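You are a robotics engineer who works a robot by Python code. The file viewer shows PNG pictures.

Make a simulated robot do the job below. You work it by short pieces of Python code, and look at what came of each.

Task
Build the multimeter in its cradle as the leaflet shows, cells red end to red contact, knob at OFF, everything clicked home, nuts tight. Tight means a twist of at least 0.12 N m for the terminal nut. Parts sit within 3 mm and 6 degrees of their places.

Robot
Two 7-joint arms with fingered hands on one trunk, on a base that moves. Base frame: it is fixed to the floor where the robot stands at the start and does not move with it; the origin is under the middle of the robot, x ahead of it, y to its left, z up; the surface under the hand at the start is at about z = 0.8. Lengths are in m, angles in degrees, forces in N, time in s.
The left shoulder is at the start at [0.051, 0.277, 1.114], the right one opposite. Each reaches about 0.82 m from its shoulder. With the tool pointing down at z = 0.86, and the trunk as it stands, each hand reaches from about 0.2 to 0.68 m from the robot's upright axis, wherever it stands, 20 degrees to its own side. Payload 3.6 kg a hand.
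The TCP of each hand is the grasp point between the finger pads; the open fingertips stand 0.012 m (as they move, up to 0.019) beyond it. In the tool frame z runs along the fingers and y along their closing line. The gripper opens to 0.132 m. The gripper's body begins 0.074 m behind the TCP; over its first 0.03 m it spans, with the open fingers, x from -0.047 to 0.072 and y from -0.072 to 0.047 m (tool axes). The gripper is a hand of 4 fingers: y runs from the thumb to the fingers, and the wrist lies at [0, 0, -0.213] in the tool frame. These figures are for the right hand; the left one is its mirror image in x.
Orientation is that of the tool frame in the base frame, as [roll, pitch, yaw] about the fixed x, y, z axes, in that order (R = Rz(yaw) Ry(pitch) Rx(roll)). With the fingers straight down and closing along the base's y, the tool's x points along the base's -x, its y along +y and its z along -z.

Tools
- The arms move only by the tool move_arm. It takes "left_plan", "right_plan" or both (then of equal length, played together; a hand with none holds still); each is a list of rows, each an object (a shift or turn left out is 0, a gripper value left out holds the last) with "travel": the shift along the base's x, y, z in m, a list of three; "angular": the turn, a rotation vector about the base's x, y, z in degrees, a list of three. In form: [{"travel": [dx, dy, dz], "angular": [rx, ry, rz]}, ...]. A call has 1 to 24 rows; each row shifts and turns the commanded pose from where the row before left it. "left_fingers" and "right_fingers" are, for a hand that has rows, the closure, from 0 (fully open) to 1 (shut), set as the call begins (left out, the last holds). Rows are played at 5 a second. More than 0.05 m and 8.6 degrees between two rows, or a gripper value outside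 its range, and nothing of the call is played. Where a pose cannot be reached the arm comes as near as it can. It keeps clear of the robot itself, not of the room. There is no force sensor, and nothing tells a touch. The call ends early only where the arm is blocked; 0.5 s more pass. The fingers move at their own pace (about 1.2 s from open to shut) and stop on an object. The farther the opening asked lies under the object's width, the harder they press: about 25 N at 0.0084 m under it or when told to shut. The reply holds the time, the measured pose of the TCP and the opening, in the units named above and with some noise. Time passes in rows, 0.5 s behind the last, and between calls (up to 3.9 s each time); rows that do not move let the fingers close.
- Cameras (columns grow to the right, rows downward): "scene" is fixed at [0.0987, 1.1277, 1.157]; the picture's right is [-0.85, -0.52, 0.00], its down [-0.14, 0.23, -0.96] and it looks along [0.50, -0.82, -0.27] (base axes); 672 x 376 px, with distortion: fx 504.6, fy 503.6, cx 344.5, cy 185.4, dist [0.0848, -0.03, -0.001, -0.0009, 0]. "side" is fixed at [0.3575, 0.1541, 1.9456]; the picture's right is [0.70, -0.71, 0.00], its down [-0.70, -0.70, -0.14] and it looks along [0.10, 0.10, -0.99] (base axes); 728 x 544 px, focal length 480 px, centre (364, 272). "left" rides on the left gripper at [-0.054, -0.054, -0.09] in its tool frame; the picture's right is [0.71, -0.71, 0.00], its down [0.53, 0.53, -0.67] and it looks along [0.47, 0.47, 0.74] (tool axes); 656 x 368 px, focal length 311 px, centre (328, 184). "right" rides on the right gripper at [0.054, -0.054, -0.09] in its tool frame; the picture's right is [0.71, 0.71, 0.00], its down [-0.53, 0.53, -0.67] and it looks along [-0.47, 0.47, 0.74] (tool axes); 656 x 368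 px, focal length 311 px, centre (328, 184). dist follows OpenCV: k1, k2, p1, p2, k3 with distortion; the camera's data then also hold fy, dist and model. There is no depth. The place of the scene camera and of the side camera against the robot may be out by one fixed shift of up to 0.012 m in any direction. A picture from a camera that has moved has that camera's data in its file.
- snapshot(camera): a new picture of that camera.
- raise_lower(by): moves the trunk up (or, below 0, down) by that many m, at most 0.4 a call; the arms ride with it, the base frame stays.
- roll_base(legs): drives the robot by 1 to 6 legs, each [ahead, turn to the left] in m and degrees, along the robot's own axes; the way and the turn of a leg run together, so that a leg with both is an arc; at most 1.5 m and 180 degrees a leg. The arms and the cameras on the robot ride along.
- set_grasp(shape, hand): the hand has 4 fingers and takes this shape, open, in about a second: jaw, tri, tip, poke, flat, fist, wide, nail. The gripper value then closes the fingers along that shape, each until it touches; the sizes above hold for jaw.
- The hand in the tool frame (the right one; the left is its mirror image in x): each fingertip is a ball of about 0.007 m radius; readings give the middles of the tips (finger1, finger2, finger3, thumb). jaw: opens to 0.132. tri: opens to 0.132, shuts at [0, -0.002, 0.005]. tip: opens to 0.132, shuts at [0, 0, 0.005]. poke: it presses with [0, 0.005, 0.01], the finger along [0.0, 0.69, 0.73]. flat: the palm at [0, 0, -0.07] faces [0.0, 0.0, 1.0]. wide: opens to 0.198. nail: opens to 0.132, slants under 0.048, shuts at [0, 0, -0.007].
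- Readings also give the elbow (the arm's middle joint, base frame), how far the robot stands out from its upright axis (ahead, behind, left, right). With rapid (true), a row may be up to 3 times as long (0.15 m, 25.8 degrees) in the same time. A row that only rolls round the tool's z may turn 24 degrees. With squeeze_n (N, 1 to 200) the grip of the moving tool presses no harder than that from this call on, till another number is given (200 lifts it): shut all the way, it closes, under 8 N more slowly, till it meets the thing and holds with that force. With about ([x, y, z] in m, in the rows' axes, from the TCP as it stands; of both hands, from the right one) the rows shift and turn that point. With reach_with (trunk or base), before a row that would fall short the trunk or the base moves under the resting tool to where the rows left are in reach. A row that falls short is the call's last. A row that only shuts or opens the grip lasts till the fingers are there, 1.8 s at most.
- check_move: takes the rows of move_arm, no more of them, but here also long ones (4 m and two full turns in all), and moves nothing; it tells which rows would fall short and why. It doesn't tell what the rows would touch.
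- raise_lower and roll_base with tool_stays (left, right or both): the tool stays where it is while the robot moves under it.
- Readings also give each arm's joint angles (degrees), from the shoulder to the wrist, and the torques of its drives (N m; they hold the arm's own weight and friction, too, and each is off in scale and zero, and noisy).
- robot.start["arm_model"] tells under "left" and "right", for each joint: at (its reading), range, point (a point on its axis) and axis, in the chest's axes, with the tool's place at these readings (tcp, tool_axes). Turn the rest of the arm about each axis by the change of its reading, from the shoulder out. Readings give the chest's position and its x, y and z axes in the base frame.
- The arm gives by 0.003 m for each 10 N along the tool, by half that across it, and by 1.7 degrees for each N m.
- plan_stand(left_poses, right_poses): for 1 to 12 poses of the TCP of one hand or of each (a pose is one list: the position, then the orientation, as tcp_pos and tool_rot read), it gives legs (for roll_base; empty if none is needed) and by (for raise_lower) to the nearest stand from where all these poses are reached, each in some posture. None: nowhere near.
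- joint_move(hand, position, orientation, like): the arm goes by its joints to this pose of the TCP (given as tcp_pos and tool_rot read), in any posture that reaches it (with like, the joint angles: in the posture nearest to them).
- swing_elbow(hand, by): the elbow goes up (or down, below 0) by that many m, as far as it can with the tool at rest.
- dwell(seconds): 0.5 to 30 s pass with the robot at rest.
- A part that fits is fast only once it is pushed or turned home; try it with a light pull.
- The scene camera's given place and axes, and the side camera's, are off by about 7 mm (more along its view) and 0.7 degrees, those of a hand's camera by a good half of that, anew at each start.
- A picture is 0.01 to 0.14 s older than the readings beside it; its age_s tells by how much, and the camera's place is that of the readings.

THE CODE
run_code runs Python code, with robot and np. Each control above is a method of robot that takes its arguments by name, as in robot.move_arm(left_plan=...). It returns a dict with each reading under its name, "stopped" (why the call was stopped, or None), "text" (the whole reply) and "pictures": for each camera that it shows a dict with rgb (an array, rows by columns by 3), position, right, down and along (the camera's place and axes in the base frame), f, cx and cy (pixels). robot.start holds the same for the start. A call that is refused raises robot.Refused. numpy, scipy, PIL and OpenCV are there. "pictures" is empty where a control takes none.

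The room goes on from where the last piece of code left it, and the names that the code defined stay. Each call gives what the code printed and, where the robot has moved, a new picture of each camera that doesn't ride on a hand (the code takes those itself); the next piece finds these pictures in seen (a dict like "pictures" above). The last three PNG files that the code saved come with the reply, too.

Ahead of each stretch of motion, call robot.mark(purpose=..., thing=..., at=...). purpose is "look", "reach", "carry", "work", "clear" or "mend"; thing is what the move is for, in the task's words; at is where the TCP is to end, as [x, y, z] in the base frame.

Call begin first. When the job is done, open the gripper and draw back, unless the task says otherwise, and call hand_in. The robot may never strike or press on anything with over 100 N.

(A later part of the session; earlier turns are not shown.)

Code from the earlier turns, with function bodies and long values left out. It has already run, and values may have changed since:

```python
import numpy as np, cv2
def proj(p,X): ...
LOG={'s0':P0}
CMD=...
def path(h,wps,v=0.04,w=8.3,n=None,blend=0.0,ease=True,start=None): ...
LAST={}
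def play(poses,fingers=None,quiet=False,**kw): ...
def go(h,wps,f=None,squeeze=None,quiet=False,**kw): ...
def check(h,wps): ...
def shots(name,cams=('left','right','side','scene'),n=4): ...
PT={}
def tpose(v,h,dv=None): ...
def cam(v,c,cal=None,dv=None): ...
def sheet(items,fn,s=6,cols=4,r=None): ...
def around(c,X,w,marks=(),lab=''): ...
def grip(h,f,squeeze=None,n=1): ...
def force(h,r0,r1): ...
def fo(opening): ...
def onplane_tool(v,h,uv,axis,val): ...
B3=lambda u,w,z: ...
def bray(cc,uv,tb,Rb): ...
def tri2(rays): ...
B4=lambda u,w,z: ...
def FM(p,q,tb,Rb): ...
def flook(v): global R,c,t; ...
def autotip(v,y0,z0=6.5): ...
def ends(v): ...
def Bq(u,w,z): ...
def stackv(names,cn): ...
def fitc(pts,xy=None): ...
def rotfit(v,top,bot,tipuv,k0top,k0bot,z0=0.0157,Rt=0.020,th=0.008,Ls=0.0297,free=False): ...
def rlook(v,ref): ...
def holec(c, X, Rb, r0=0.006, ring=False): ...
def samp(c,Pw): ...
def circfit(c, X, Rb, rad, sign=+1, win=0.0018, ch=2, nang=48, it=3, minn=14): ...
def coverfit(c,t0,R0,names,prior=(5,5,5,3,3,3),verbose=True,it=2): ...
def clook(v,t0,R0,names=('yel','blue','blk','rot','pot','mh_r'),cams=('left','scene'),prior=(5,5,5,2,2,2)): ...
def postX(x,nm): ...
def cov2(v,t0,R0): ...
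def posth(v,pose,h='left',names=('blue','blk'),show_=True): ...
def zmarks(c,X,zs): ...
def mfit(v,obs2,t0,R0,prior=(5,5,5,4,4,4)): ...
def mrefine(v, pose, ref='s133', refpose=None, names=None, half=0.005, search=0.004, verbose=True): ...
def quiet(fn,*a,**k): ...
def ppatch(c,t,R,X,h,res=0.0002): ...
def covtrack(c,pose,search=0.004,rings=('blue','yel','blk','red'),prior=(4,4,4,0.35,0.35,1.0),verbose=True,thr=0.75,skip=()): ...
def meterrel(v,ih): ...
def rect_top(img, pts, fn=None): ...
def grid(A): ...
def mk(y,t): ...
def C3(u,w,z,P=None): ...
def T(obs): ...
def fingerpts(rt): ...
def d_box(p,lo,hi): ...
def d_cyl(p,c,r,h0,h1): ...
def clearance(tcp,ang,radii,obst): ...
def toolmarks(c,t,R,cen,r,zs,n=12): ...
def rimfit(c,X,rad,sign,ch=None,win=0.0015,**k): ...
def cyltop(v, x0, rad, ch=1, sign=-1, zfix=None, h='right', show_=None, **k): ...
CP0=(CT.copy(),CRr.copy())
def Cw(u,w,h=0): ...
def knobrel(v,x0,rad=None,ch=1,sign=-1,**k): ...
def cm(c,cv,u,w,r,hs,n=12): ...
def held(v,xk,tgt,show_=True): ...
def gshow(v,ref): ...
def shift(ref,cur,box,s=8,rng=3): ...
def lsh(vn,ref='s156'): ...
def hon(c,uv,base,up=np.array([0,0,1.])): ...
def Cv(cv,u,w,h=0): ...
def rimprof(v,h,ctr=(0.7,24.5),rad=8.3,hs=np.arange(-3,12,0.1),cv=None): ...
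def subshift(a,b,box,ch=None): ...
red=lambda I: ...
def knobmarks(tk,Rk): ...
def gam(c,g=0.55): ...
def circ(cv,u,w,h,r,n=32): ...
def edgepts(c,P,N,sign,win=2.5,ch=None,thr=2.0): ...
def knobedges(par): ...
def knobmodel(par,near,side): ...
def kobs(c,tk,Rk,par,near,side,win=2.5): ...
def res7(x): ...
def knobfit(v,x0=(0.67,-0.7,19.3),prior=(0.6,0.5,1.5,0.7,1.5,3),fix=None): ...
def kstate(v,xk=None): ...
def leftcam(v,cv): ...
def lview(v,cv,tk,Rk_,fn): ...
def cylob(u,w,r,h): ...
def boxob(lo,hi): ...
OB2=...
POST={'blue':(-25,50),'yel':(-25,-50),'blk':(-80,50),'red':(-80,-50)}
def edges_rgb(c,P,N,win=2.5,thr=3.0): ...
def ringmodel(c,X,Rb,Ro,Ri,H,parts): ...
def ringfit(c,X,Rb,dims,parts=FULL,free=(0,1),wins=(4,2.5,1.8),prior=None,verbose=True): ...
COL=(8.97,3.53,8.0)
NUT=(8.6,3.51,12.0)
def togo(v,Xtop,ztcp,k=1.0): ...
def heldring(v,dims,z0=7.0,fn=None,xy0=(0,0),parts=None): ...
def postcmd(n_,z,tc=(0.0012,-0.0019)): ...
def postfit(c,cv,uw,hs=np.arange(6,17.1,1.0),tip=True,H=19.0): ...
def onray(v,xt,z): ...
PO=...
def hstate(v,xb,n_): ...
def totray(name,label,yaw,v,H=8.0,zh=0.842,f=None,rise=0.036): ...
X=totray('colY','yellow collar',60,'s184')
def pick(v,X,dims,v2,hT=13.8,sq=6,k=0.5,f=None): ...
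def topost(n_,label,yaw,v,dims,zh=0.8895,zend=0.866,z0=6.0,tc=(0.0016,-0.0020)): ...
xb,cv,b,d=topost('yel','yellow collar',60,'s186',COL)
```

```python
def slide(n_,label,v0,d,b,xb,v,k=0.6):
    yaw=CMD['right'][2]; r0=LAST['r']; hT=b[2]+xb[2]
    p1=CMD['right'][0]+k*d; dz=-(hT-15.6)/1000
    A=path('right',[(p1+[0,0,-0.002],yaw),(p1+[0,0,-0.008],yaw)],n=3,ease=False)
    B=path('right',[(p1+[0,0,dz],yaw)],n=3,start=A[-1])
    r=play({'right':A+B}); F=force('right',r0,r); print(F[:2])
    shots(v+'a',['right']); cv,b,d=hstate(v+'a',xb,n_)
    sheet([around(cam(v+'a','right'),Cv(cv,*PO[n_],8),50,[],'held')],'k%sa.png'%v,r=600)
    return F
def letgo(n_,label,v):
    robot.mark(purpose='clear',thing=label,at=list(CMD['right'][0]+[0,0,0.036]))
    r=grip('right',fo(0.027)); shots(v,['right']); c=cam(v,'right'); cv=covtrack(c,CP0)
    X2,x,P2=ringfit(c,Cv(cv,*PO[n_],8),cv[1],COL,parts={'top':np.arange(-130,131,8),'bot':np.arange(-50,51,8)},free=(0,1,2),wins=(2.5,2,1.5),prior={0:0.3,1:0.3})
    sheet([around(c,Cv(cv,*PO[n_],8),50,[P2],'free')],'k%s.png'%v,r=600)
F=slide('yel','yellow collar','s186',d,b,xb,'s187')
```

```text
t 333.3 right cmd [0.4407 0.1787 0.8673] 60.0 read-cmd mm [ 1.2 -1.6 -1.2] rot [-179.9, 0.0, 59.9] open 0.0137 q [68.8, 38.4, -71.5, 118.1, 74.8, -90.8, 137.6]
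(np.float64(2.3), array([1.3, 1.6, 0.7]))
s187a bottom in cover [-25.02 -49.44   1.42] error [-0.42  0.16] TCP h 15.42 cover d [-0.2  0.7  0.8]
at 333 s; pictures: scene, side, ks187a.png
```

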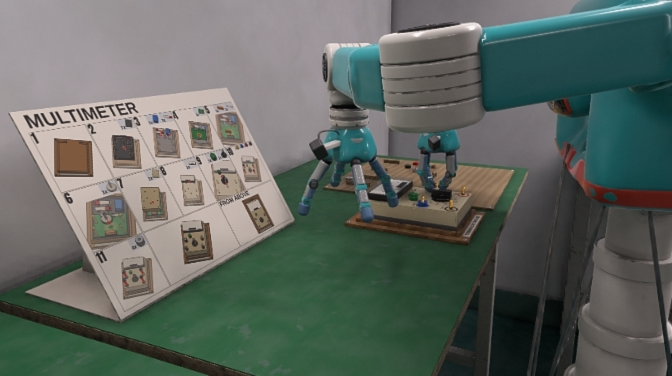

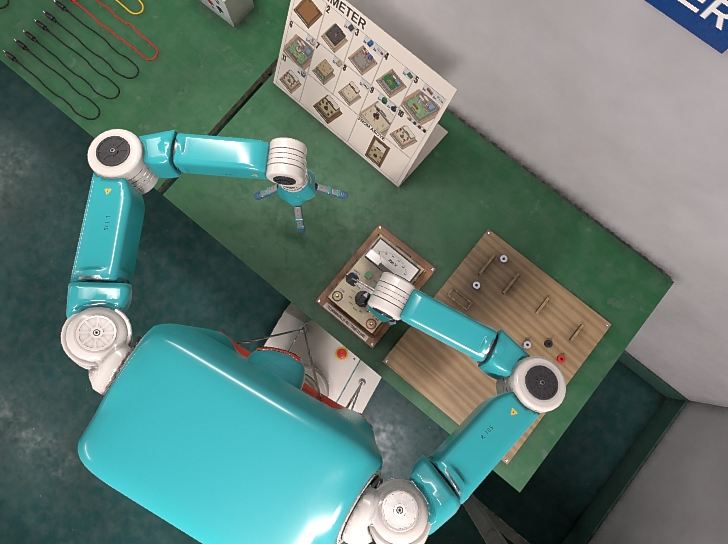

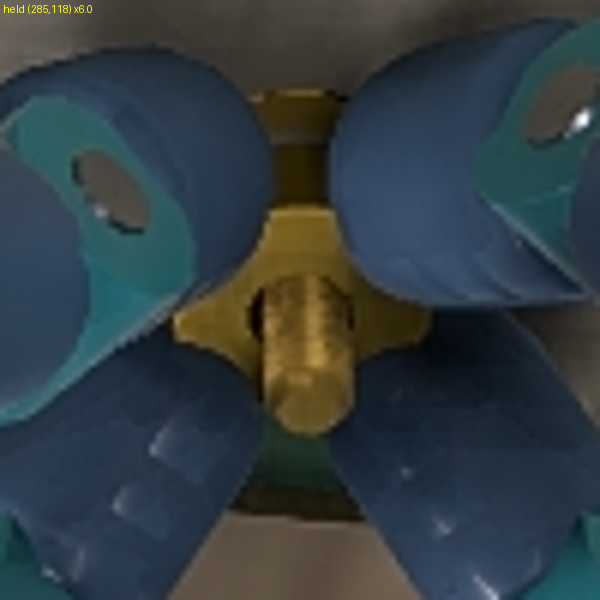

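```python
letgo('yel','yellow collar','s187')
X=totray('colK','black collar',70,'s188')
```

```text
t 334.5 right cmd [0.4407 0.1787 0.8673] 60.0 read-cmd mm [ 1.3 -1.6 -1. ] rot [-179.9, -0.1, 59.9] open 0.0272 q [68.8, 38.4, -71.5, 118.2, 74.8, -90.8, 137.6]
tips [[0.0204, -0.0003, 0.005], [0.0, 0.0202, 0.0048], [-0.0194, -0.0001, 0.0053], [-0.0004, -0.0198, 0.0049]]
cover feats ['MU', 'LTI', 'ZE', 'RO', 'OH', 'OFF', '2.5', '10', '250', 'red'] rms 0.23 d [-0.14  0.78  0.82] [-0.03 -0.09  5.91]
ringfit [-0.23 -0.93 -0.92  8.97  3.53  8.    0.    0.  ] n 46 med 0.28
every row is in reach
t 337.6 right cmd [ 0.651  -0.1513  0.842 ] 70.0 read-cmd mm [ 1.5 -0.2 -3.1] rot [-179.9, 0.3, 69.8] open 0.0273 q [54.1, 77.5, -65.4, 88.3, 88.5, -73.8, 58.6]
true-cmd [ 0.58 -0.3  -2.29]
ringfit [-0.35  0.29  0.    8.97  3.53  8.    0.    0.  ] n 87 med 0.33
[ 0.6509 -0.1528  0.8118] in tool [-1.27 -0.1  27.92]
at 338 s; pictures: scene, side, ks187.png, ks188.png
```

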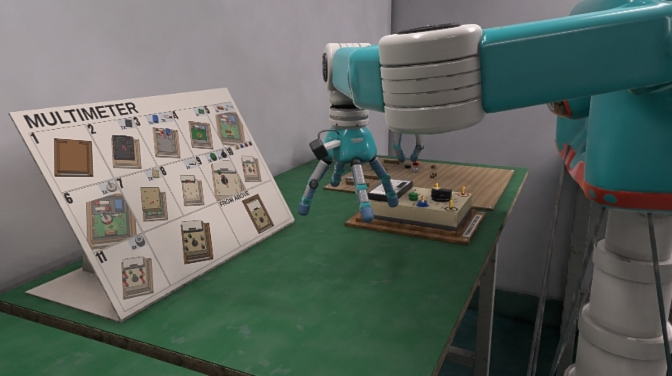

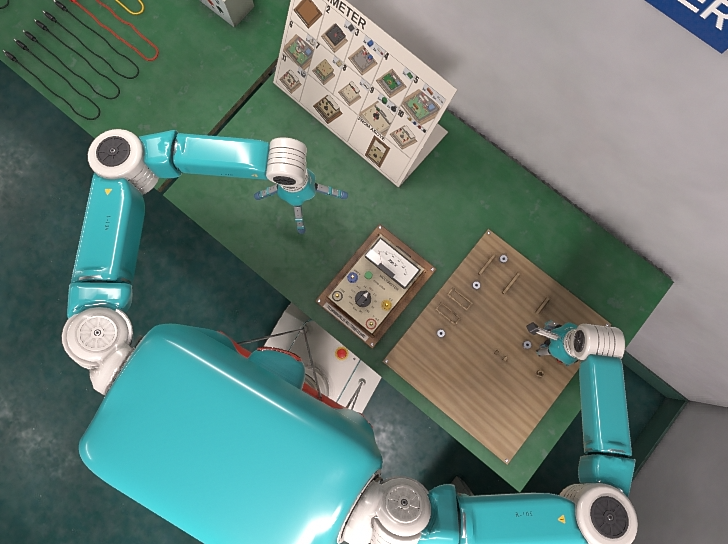

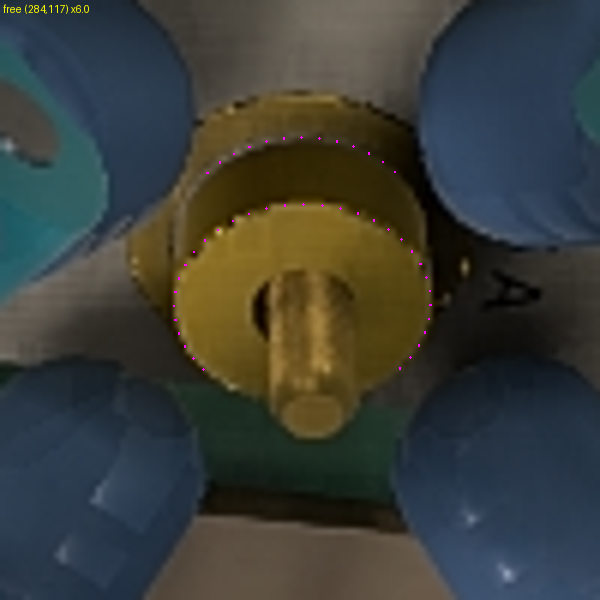

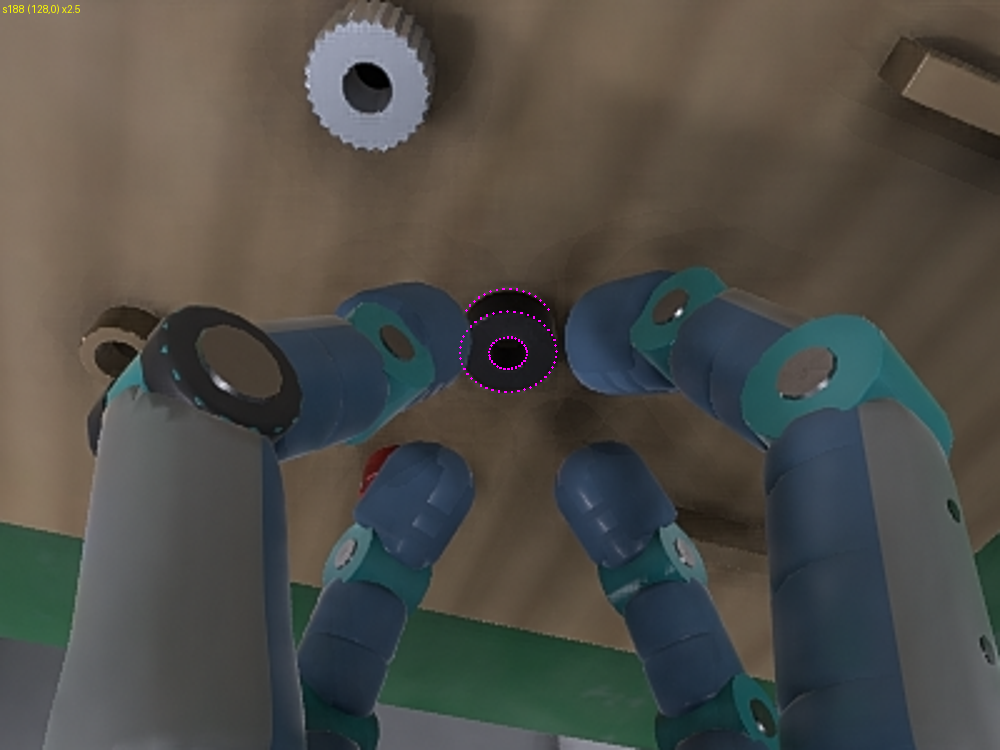

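```python
e,xt=pick('s188',X,COL,'s189',hT=14.2,k=0.4)
```

```text
t 338.8 right cmd [ 0.6507 -0.1518  0.8196] 70.0 read-cmd mm [ 1.3 -1.2 -0.4] rot [179.9, 0.1, 69.9] open 0.0272 q [52.4, 75.9, -65.9, 86.6, 87.2, -71.7, 58.2]
(np.float64(2.4), array([ 1.5, -0.5,  1.4]))
ringfit [ 0.05 -0.49  0.    8.97  3.53  8.    0.    0.  ] n 91 med 0.31
before closing: top in tool [-0.32 -0.56  7.2 ]
t 339.9 right cmd [ 0.6507 -0.1518  0.8196] 70.0 read-cmd mm [ 0.8 -1.3 -0.5] rot [-180.0, 0.2, 69.9] open 0.0143 q [52.3, 75.9, -65.9, 86.7, 87.2, -71.7, 58.2]
tips [[0.0137, 0.0004, 0.0046], [0.0, 0.0124, 0.005], [-0.013, -0.0002, 0.0047], [0.0003, -0.0131, 0.0052]]
ringfit [-0.86 -1.11 -1.73  8.97  3.53  8.    0.82  0.86] n 74 med 0.33
s189 top in tool [-0.86  1.11  8.44] tilt [0.8 0.9]
at 340 s; pictures: scene, side, ks189.png
```

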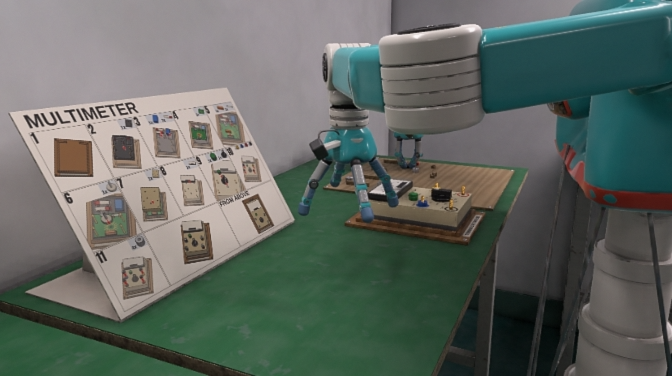

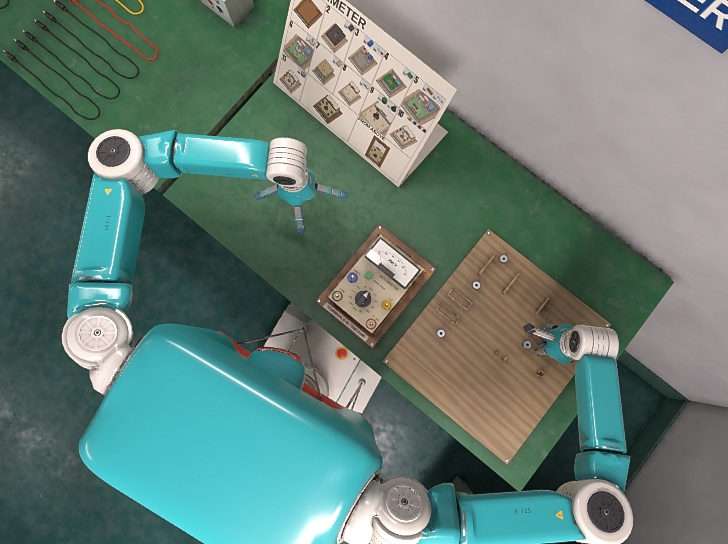

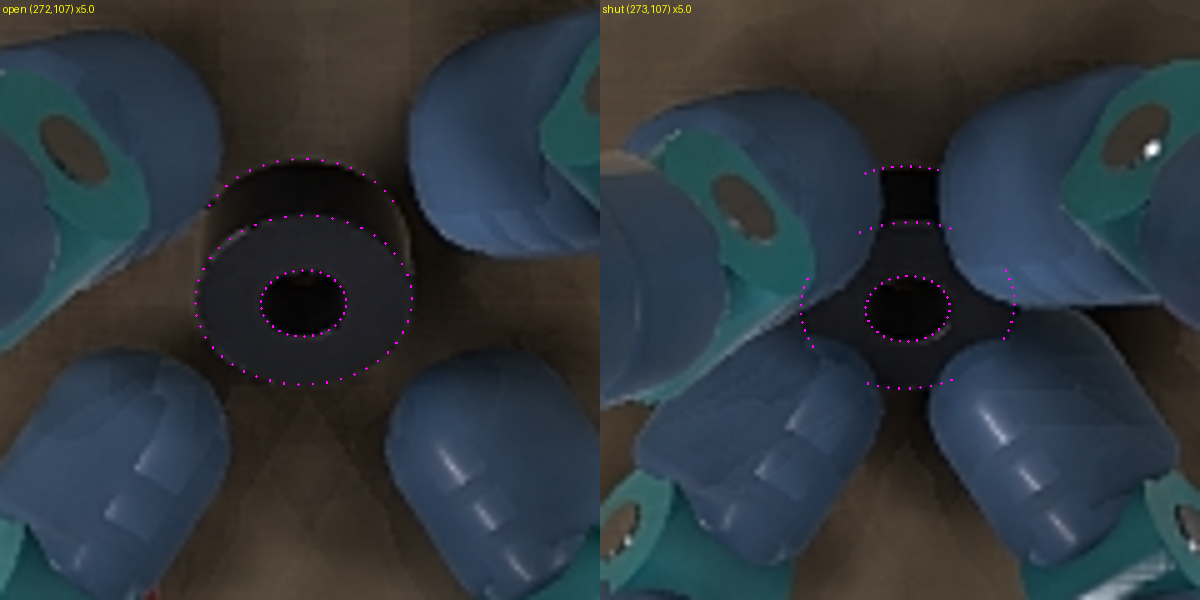

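```python
xb,cv,b,d=topost('blk','black collar',78,'s190',COL,z0=6.4,tc=(0.0012,-0.0019))
```

```text
every row is in reach 19
t 344.2 right cmd [0.3757 0.2729 0.8895] 78.0 read-cmd mm [ 0.6 -0.6 -1.5] rot [-179.8, 0.2, 77.9] open 0.0146 q [77.0, 19.2, -72.7, 109.7, 77.1, -93.7, 131.6]
[[0.0137, 0.0004, 0.0046], [0.0, 0.0124, 0.005], [-0.0118, -0.0003, 0.0052], [0.0003, -0.0131, 0.0052]]
ringfit [-1.07 -1.94 -2.03  8.97  3.53  8.   -2.02  1.87] n 73 med 0.23
s190 top in tool [-1.07  1.94  9.43] tilt [-2.   1.9]
in hand [0.59 0.12 6.4 ]
covtrack: too few []
s190 bottom in cover [-79.85  51.88  23.28] error [0.05 1.48] TCP h 37.69 cover d [0. 0. 0.]
at 344 s; pictures: scene, side, as190.png, ks190.png
```

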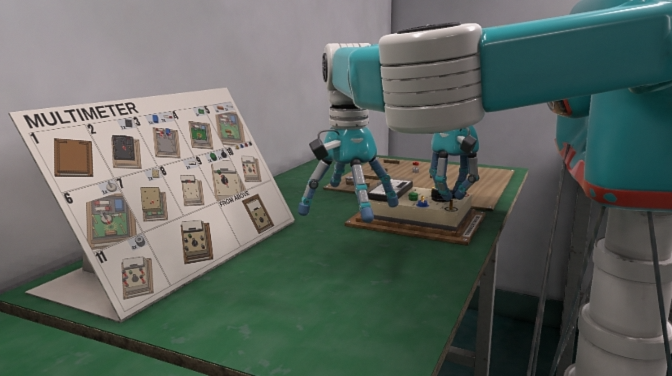

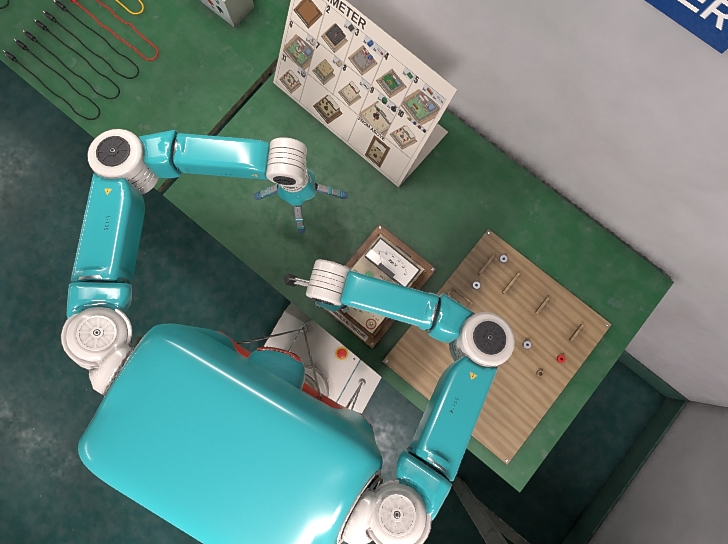

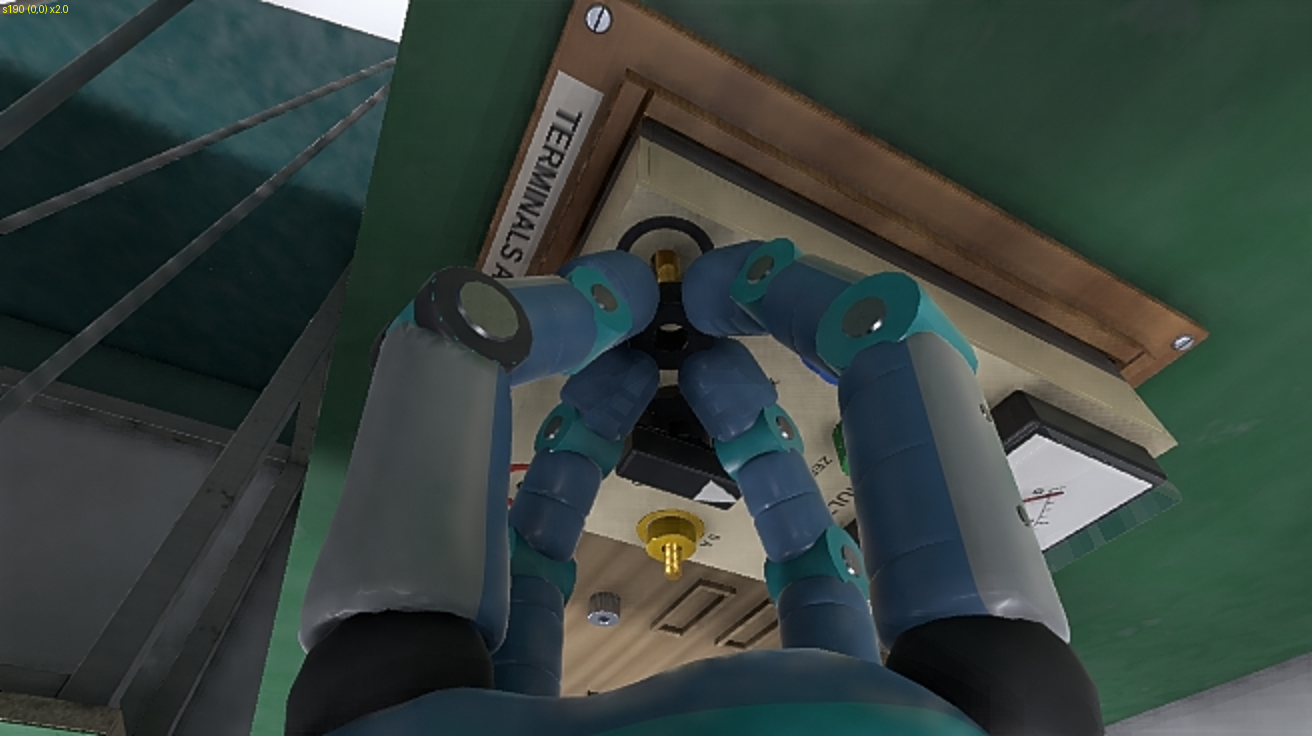

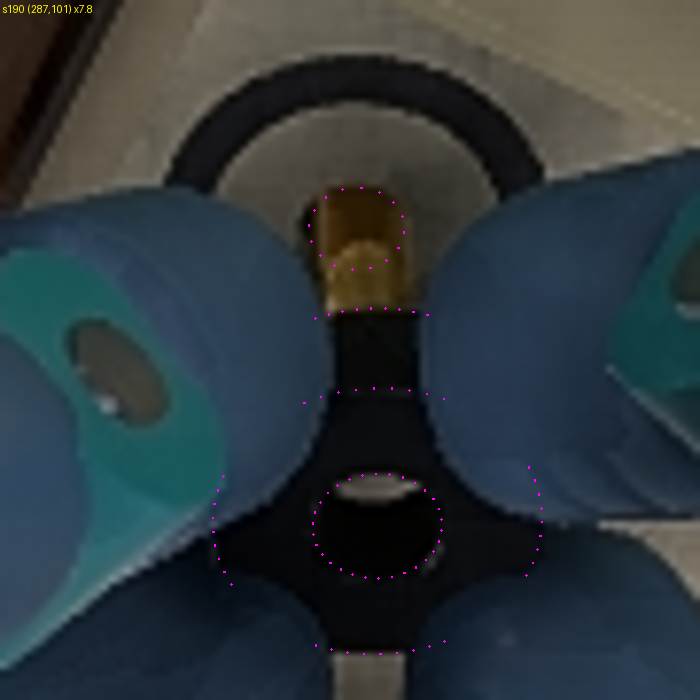

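```python
F=slide('blk','black collar','s190',np.array([0.0003,-0.0004,0]),b,xb,'s191',k=1.0)
```

```text
t 345.7 right cmd [0.376  0.2725 0.8674] 78.0 read-cmd mm [ 0.6 -1.5 -2.5] rot [-179.8, 0.3, 77.9] open 0.0146 q [75.0, 18.8, -74.9, 108.8, 74.4, -92.1, 130.8]
(np.float64(-1.1), array([ 1.3, -3. ,  0.5]))
covtrack: too few []
s191a bottom in cover [-80.09  51.13   0.61] error [-0.19  0.73] TCP h 15.01 cover d [0. 0. 0.]
at 346 s; pictures: scene, side, ks191a.png
```

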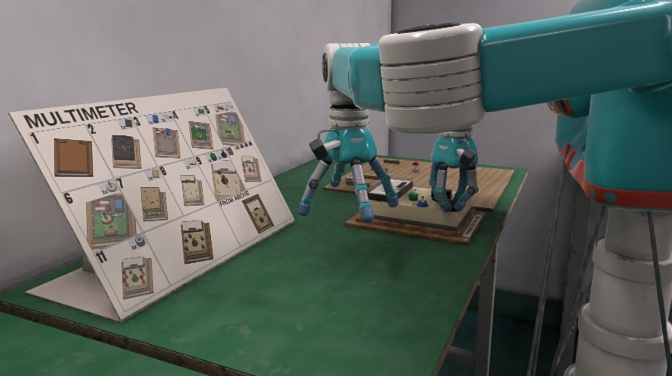

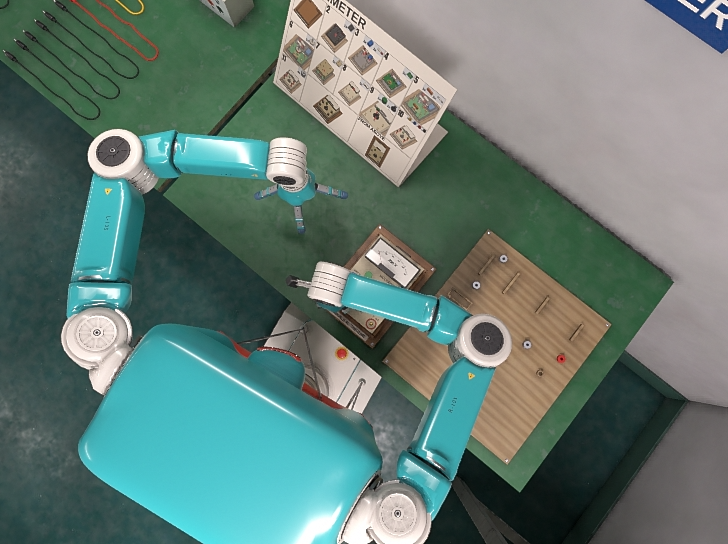

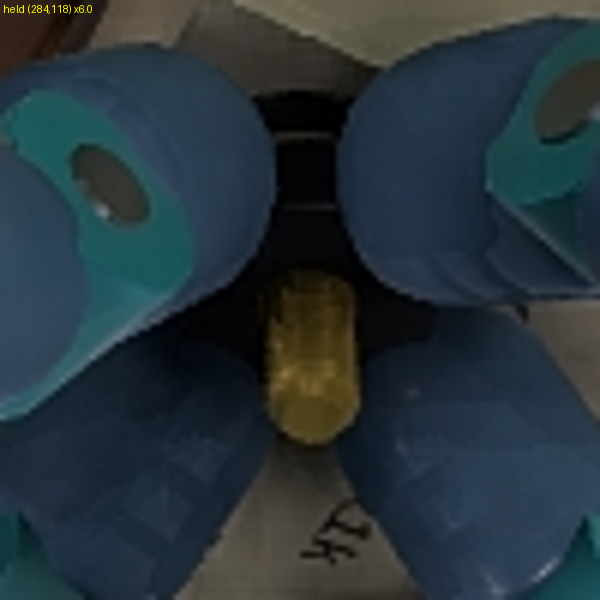

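```python
letgo('blk','black collar','s191')
X=totray('colR','red collar',62,'s192')
```

```text
t 347.0 right cmd [0.376  0.2725 0.8674] 78.0 read-cmd mm [ 0.3 -1.1 -2.2] rot [-179.8, 0.2, 78.0] open 0.0274 q [75.0, 18.8, -74.9, 108.8, 74.4, -92.0, 130.9]
tips [[0.0198, 0.0002, 0.0054], [-0.0002, 0.0198, 0.0045], [-0.0205, 0.0004, 0.0049], [0.0001, -0.0196, 0.0052]]
covtrack: too few ['x1k']
ringfit [-0.17  0.15 -0.16  8.97  3.53  8.    0.    0.  ] n 44 med 0.24
every row is in reach
t 351.4 right cmd [ 0.6458 -0.1952  0.842 ] 62.0 read-cmd mm [-0.3 -2.  -2.3] rot [-179.8, 0.2, 62.1] open 0.0277 q [49.4, 81.0, -63.7, 86.1, 90.3, -71.5, 59.6]
true-cmd [ 0.48 -1.56 -2.3 ]
ringfit [0.3  1.11 0.   8.97 3.53 8.   0.   0.  ] n 91 med 0.23
[ 0.6464 -0.1959  0.8118] in tool [ 0.91 -0.16 27.9 ]
at 351 s; pictures: scene, side, ks191.png, ks192.png
```

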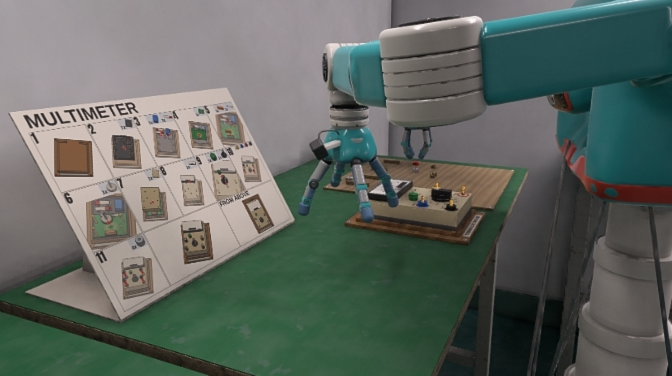

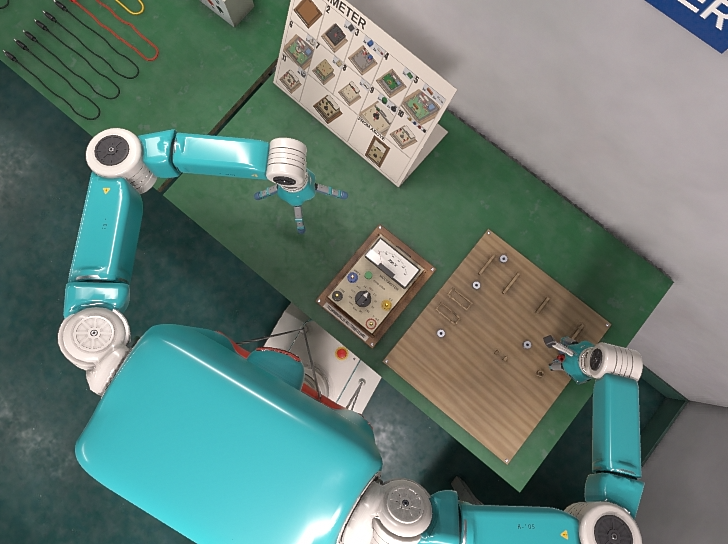

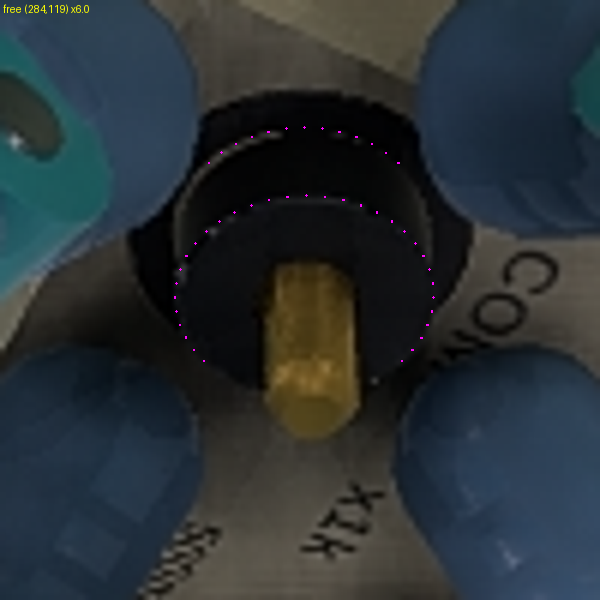

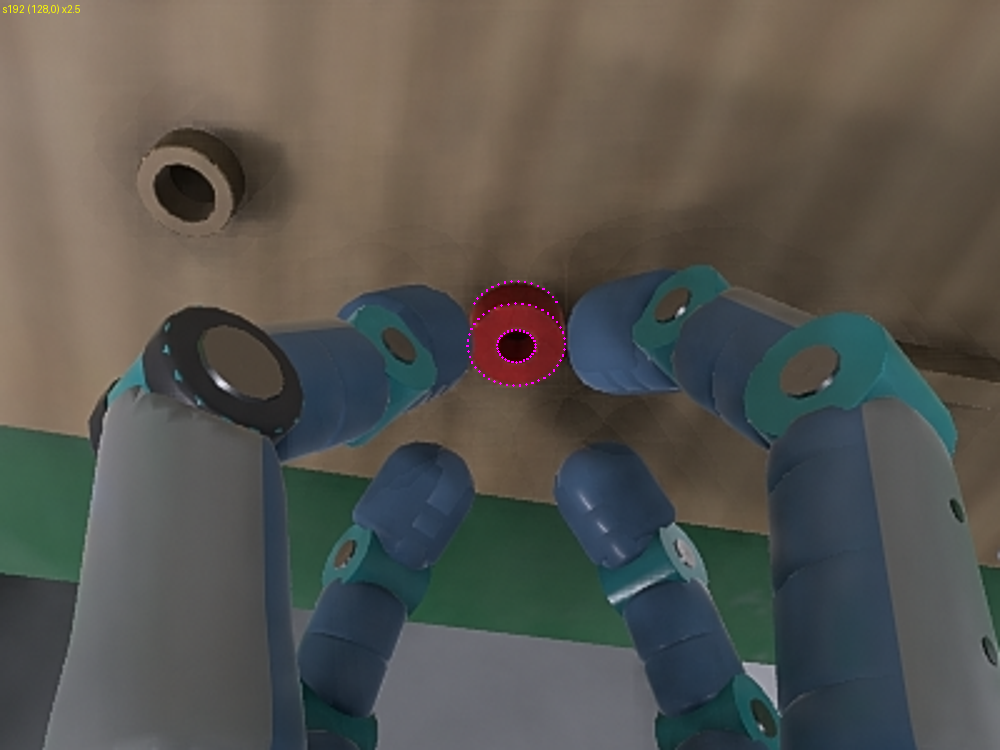

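```python
e,xt=pick('s192',X,COL,'s193',hT=13.8,k=0.5)
```

```text
t 352.5 right cmd [ 0.6459 -0.1948  0.8192] 62.0 read-cmd mm [ 1.2 -1.1 -1.1] rot [-179.9, 0.2, 62.1] open 0.028 q [47.9, 78.8, -64.3, 84.1, 89.0, -69.5, 59.4]
(np.float64(2.7), array([-1.3, -1.1,  3.7]))
ringfit [ 0.03 -1.17  0.    8.97  3.53  8.    0.    0.  ] n 91 med 0.21
before closing: top in tool [-0.64 -0.12  6.67]
t 353.6 right cmd [ 0.6459 -0.1948  0.8192] 62.0 read-cmd mm [ 0.1 -1.9 -0.5] rot [-179.9, 0.2, 62.1] open 0.0146 q [47.9, 79.0, -64.3, 84.5, 88.9, -69.5, 59.6]
tips [[0.012, 0.0003, 0.0049], [-0.0005, 0.0131, 0.0047], [-0.013, -0.0007, 0.005], [0.0001, -0.0125, 0.0048]]
ringfit [-0.79 -1.41 -1.87  8.97  3.53  8.    0.08 -0.55] n 74 med 0.2
s193 top in tool [-0.79  1.41  8.04] tilt [ 0.1 -0.5]
at 354 s; pictures: scene, side, ks193.png
```

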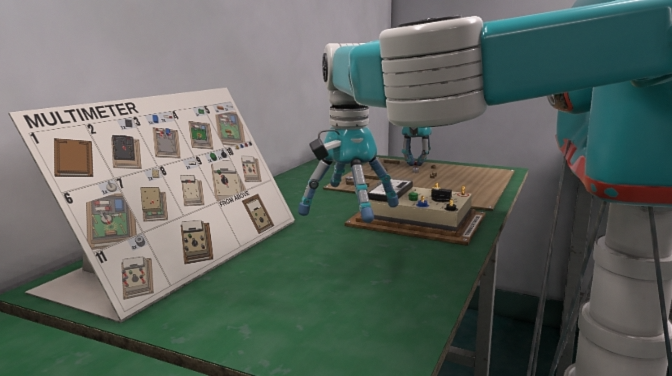

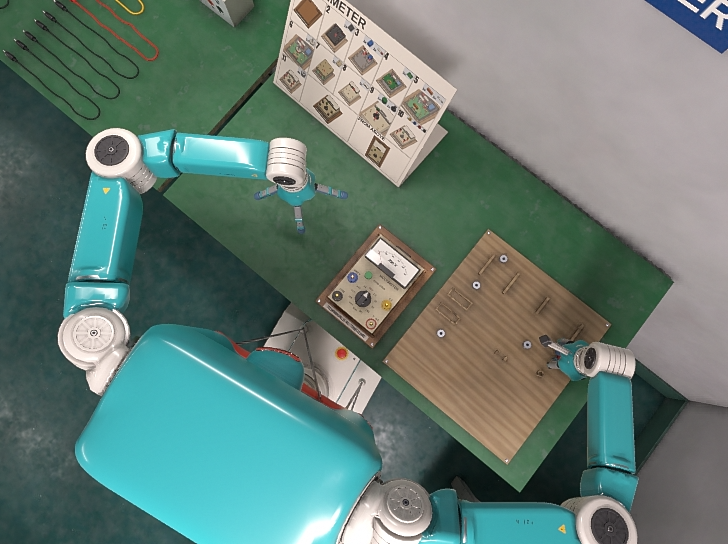

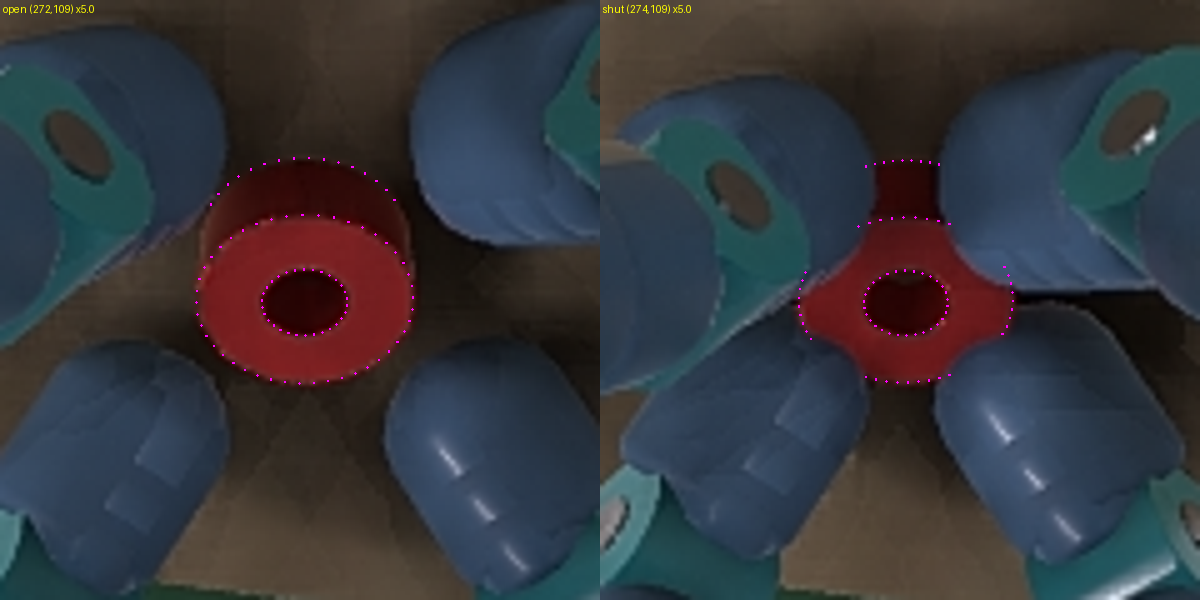

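```python
xb,cv,b,d=topost('red','red collar',52,'s194',COL,z0=6.2,tc=(0.0006,-0.0016))
```

```text
every row is in reach 18
t 357.6 right cmd [0.3866 0.1732 0.8895] 52.0 read-cmd mm [-0.1 -2.3 -3.3] rot [-180.0, 0.4, 52.1] open 0.0149 q [69.9, 36.3, -69.8, 128.1, 76.9, -95.7, 157.1]
[[0.012, 0.0003, 0.0049], [-0.0005, 0.0131, 0.0047], [-0.013, -0.0007, 0.005], [0.0001, -0.0122, 0.0043]]
ringfit [-0.61 -1.54 -0.48  8.97  3.53  8.    0.11 -0.31] n 74 med 0.34
s194 top in tool [-0.61  1.54  7.68] tilt [ 0.1 -0.3]
in hand [0.21 0.64 6.2 ]
s194 bottom in cover [-78.57 -50.57  23.53] error [ 0.93 -0.97] TCP h 37.73 cover d [-1.   1.1 -1. ]
at 358 s; pictures: scene, side, as194.png, ks194.png
```

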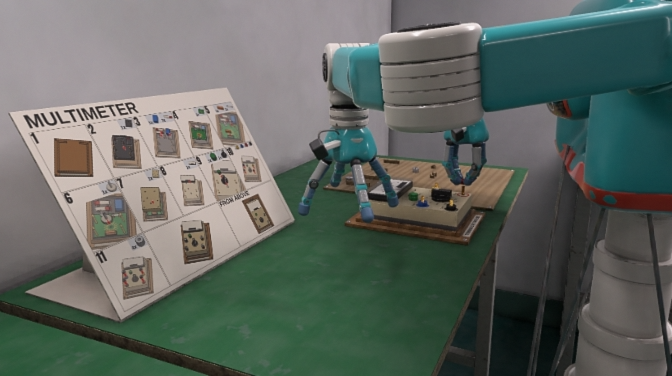

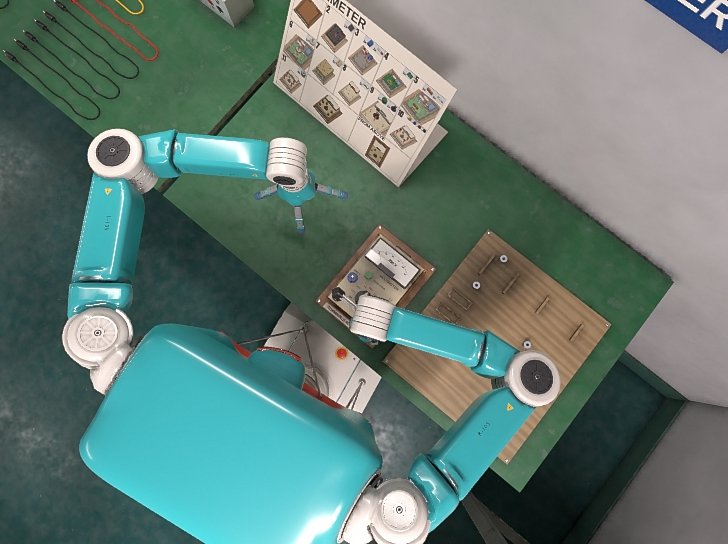

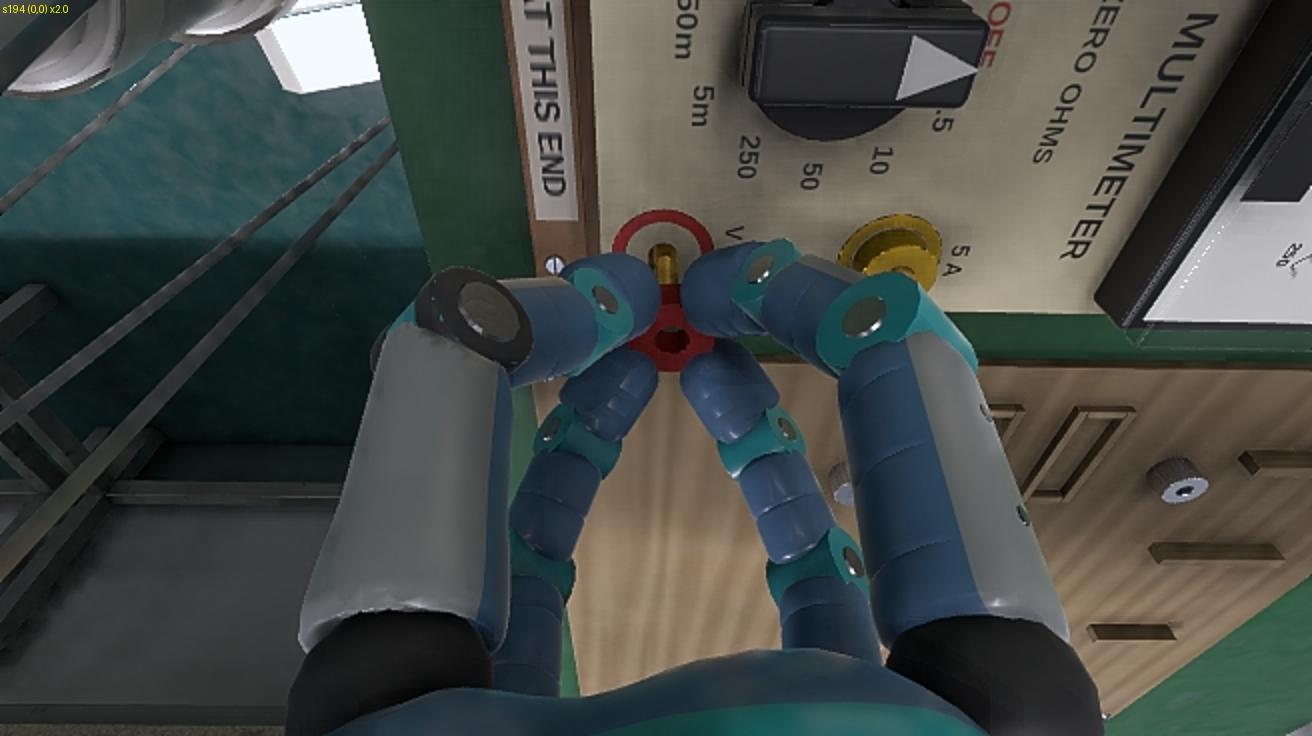

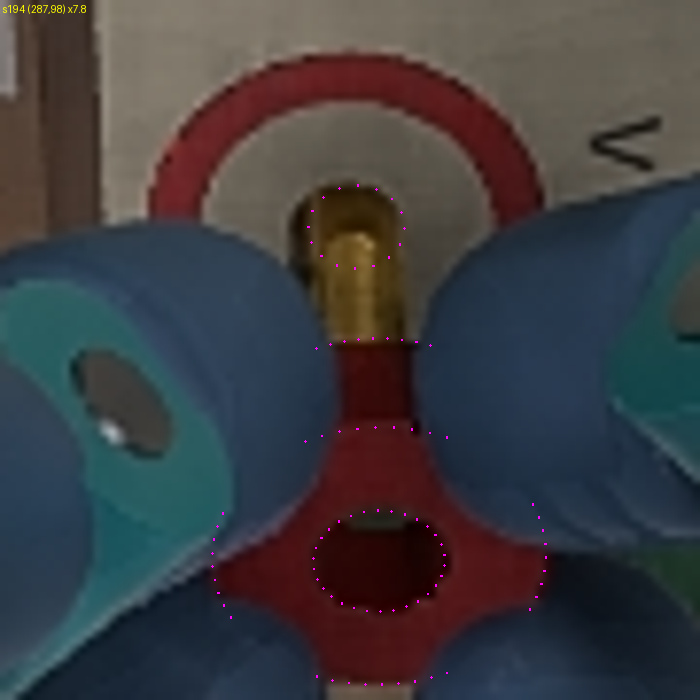

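```python
F=slide('red','red collar','s194',d,b,xb,'s195',k=0.85)
```

```text
t 359.2 right cmd [0.3858 0.1739 0.8674] 52.0 read-cmd mm [ 1.1 -3.1 -1.7] rot [-180.0, 0.4, 52.1] open 0.0149 q [67.7, 35.6, -72.2, 127.1, 73.3, -94.3, 156.3]
(np.float64(1.1), array([ 0. ,  2.4, -0.5]))
s195a bottom in cover [-79.7  -49.67   1.38] error [-0.2  -0.07] TCP h 15.58 cover d [ 0.3 -0.3  0.2]
at 359 s; pictures: scene, side, ks195a.png
```

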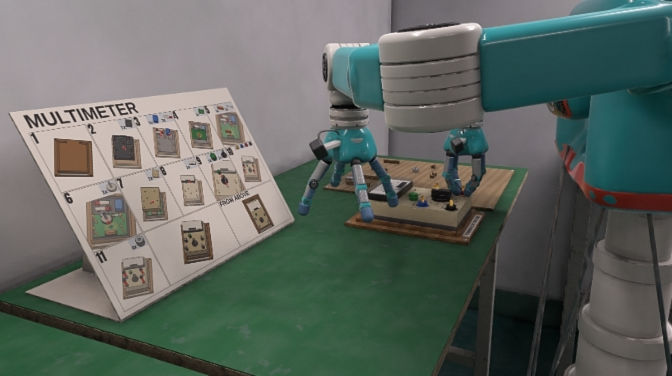

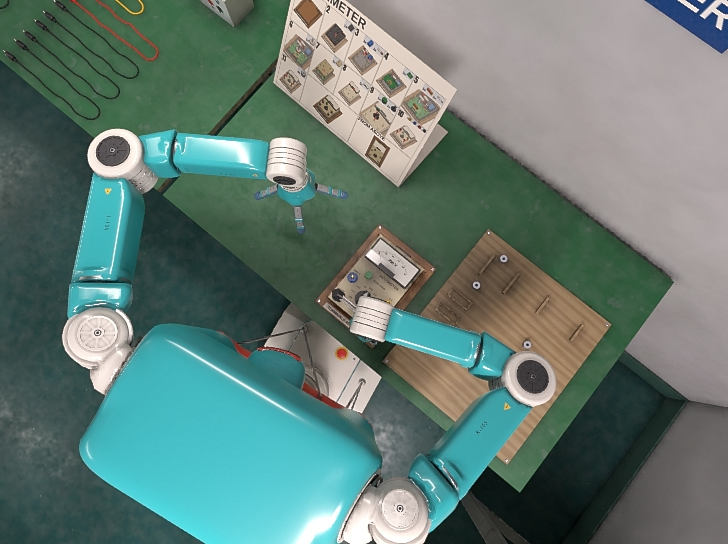

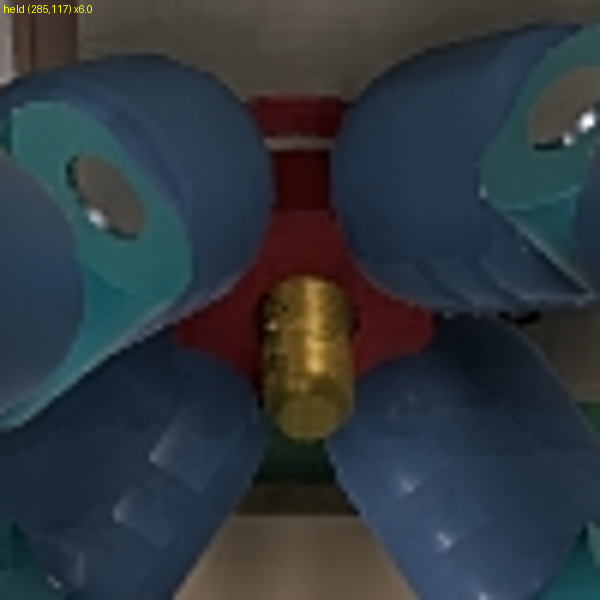

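```python
for v in list(LOG)[-26:]:
    r=LOG[v]['r']; print(v,np.round(r['right_joint torques'],2),r['right_joint angles'][6] if 'right_joint angles' in r else '')
print([k for k in LAST['r'].keys()])
print(robot.start['arm_model']['right'].keys() if isinstance(robot.start['arm_model']['right'],dict) else robot.start['arm_model']['right'])
for n_,(u,w) in POST.items():
    print(n_,[(rr,hT,min(clearance((u,w,hT),an,[rr]*4,OB2) for an in range(0,90,10))) for rr,hT in ((13,23),(18,23),(18,26),(19,26))])
```

```text
s175 [ 9.77  7.86  8.92  0.44 -0.04 -0.12 -0.09] 114.1
s176 [ 8.81  7.53  6.91  0.7   0.08 -0.06 -0.04] 113.3
s177 [ 7.    6.55  4.48 -0.09 -0.34  0.34 -0.07] 113.1
s178 [10.41  7.06  8.7   0.32  0.   -0.02 -0.1 ] 113.5
s179 [12.23  2.26  8.57  0.3   0.03 -0.08 -0.1 ] 97.3
s180 [11.4   3.46  9.28  0.63 -0.03  0.    0.02] 97.3
s181 [11.87  2.9   9.08  0.34  0.01 -0.1  -0.06] 97.2
s182 [10.96  2.64  8.45  0.33  0.12  0.14 -0.09] 96.9
s183 [12.13  2.19  8.68  0.61 -0.02  0.01 -0.02] 96.9
s184 [ 5.31 11.41  6.92 -0.08 -0.12  0.01  0.03] 84.0
s185a [ 3.37  9.69  4.71 -0.33 -0.05  0.29 -0.1 ] 85.3
s185 [ 3.72 10.64  4.47 -0.25 -0.16 -0.15 -0.12] 85.3
s186 [11.73  3.45  8.63  0.15 -0.1   0.06  0.  ] 138.4
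s187a [10.64  3.82  8.14  0.89 -0.08  0.21 -0.05] 137.6
s187 [11.22  4.09  8.23  0.83 -0.06  0.01 -0.06] 137.6
s188 [ 9.12 11.95  8.49 -0.31 -0.16  0.09  0.  ] 58.6
s189a [ 8.21 11.32  7.69  0.2   0.05 -0.01  0.03] 58.2
s189 [ 8.56  9.71  7.65 -0.37  0.    0.06 -0.09] 58.2
s190 [10.91  2.41  8.37  0.89 -0.12  0.06 -0.03] 131.6
s191a [10.88  1.07  9.02  0.87 -0.11  0.51 -0.01] 130.8
s191 [11.06  1.57  8.68  0.52 -0.12  0.01  0.01] 130.9
s192 [ 9.3  12.38  8.42 -0.38 -0.06 -0.16 -0.03] 59.6
s193a [ 8.78 10.95  7.58 -0.21 -0.01  0.19 -0.07] 59.4
s193 [ 8.22 11.66  7.41 -0.28 -0.03  0.16 -0.1 ] 59.6
s194 [10.07  2.8   8.08  0.29 -0.14  0.14 -0.12] 157.1
s195a [10.14  3.6   7.27  0.77 -0.17  0.11 -0.13] 156.3
['stopped', 'text', 't', 'left_tcp_pos', 'left_tool_rot', 'left_opening', 'left_shape', 'left_fingertips', 'left_joint angles', 'left_joint torques', 'left_elbow', 'right_tcp_pos', 'right_tool_rot', 'right_opening', 'right_shape', 'right_fingertips', 'right_joint angles', 'right_joint torques', 'right_elbow', "right joints allow a turn about the tool's z of", 'trunk travel left (down, up)', 'robot x, y, heading', 'stands out', 'chest position', 'chest axes', 'pictures']
dict_keys(['at', 'range', 'point', 'axis', 'slides', 'tcp', 'tool_axes'])
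blue [(13, 23, (np.float64(5.7), 'green')), (18, 23, (np.float64(1.6), 'green')), (18, 26, (np.float64(3.3), 'green')), (19, 26, (np.float64(2.4), 'green'))]
yel [(13, 23, (np.float64(12.4), 'bar')), (18, 23, (np.float64(9.0), 'bar')), (18, 26, (np.float64(10.7), 'bar')), (19, 26, (np.float64(10.0), 'bar'))]
blk [(13, 23, (np.float64(14.0), 'bar')), (18, 23, (np.float64(10.5), 'bar')), (18, 26, (np.float64(12.2), 'bar')), (19, 26, (np.float64(11.5), 'bar'))]
red [(13, 23, (np.float64(14.0), 'bar')), (18, 23, (np.float64(10.5), 'bar')), (18, 26, (np.float64(12.2), 'bar')), (19, 26, (np.float64(11.5), 'bar'))]
at 359 s; pictures: none, as the robot has not moved
```

```python
letgo('red','red collar','s195')
X=totray('nutA','terminal nut',200,'s196',H=12.0,zh=0.846)
s=robot.snapshot(camera='right'); print([k for k in s.keys()])
```

```text
t 361.1 right cmd [0.3858 0.1739 0.8674] 52.0 read-cmd mm [ 1.2 -2.5 -2.7] rot [-180.0, 0.4, 52.1] open 0.0282 q [67.6, 35.7, -72.3, 127.1, 73.1, -94.2, 156.2]
tips [[0.0208, 0.0006, 0.0048], [0.0001, 0.0189, 0.0048], [-0.0192, 0.0001, 0.0049], [0.0009, -0.0203, 0.0048]]
cover feats ['LTI', 'ME', 'ER', 'ZE', 'RO', 'OH', 'MS', '10', '50m', 'red'] rms 0.16 d [0.31 0.58 0.16] [-0.03 -0.07  5.95]
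ringfit [-0.16 -0.71 -0.96  8.97  3.53  8.    0.    0.  ] n 46 med 0.31
every row is in reach
t 365.7 right cmd [0.4882 0.0431 0.846 ] 200.0 read-cmd mm [ 1.3 -2.6 -1.8] rot [179.8, 0.0, -160.0] open 0.0282 q [65.8, 65.4, -77.8, 125.4, 76.3, -76.8, -19.1]
true-cmd [ 0.8  -2.12 -2.23]
ringfit [ 0.43  0.09  0.    8.6   3.51 12.    0.    0.  ] n 91 med 0.15
[0.4889 0.0414 0.8158] in tool [-0.1   0.34 27.97]
['stopped', 'text', 'taken', 'pictures']
at 366 s; pictures: scene, side, ks195.png, ks196.png
```

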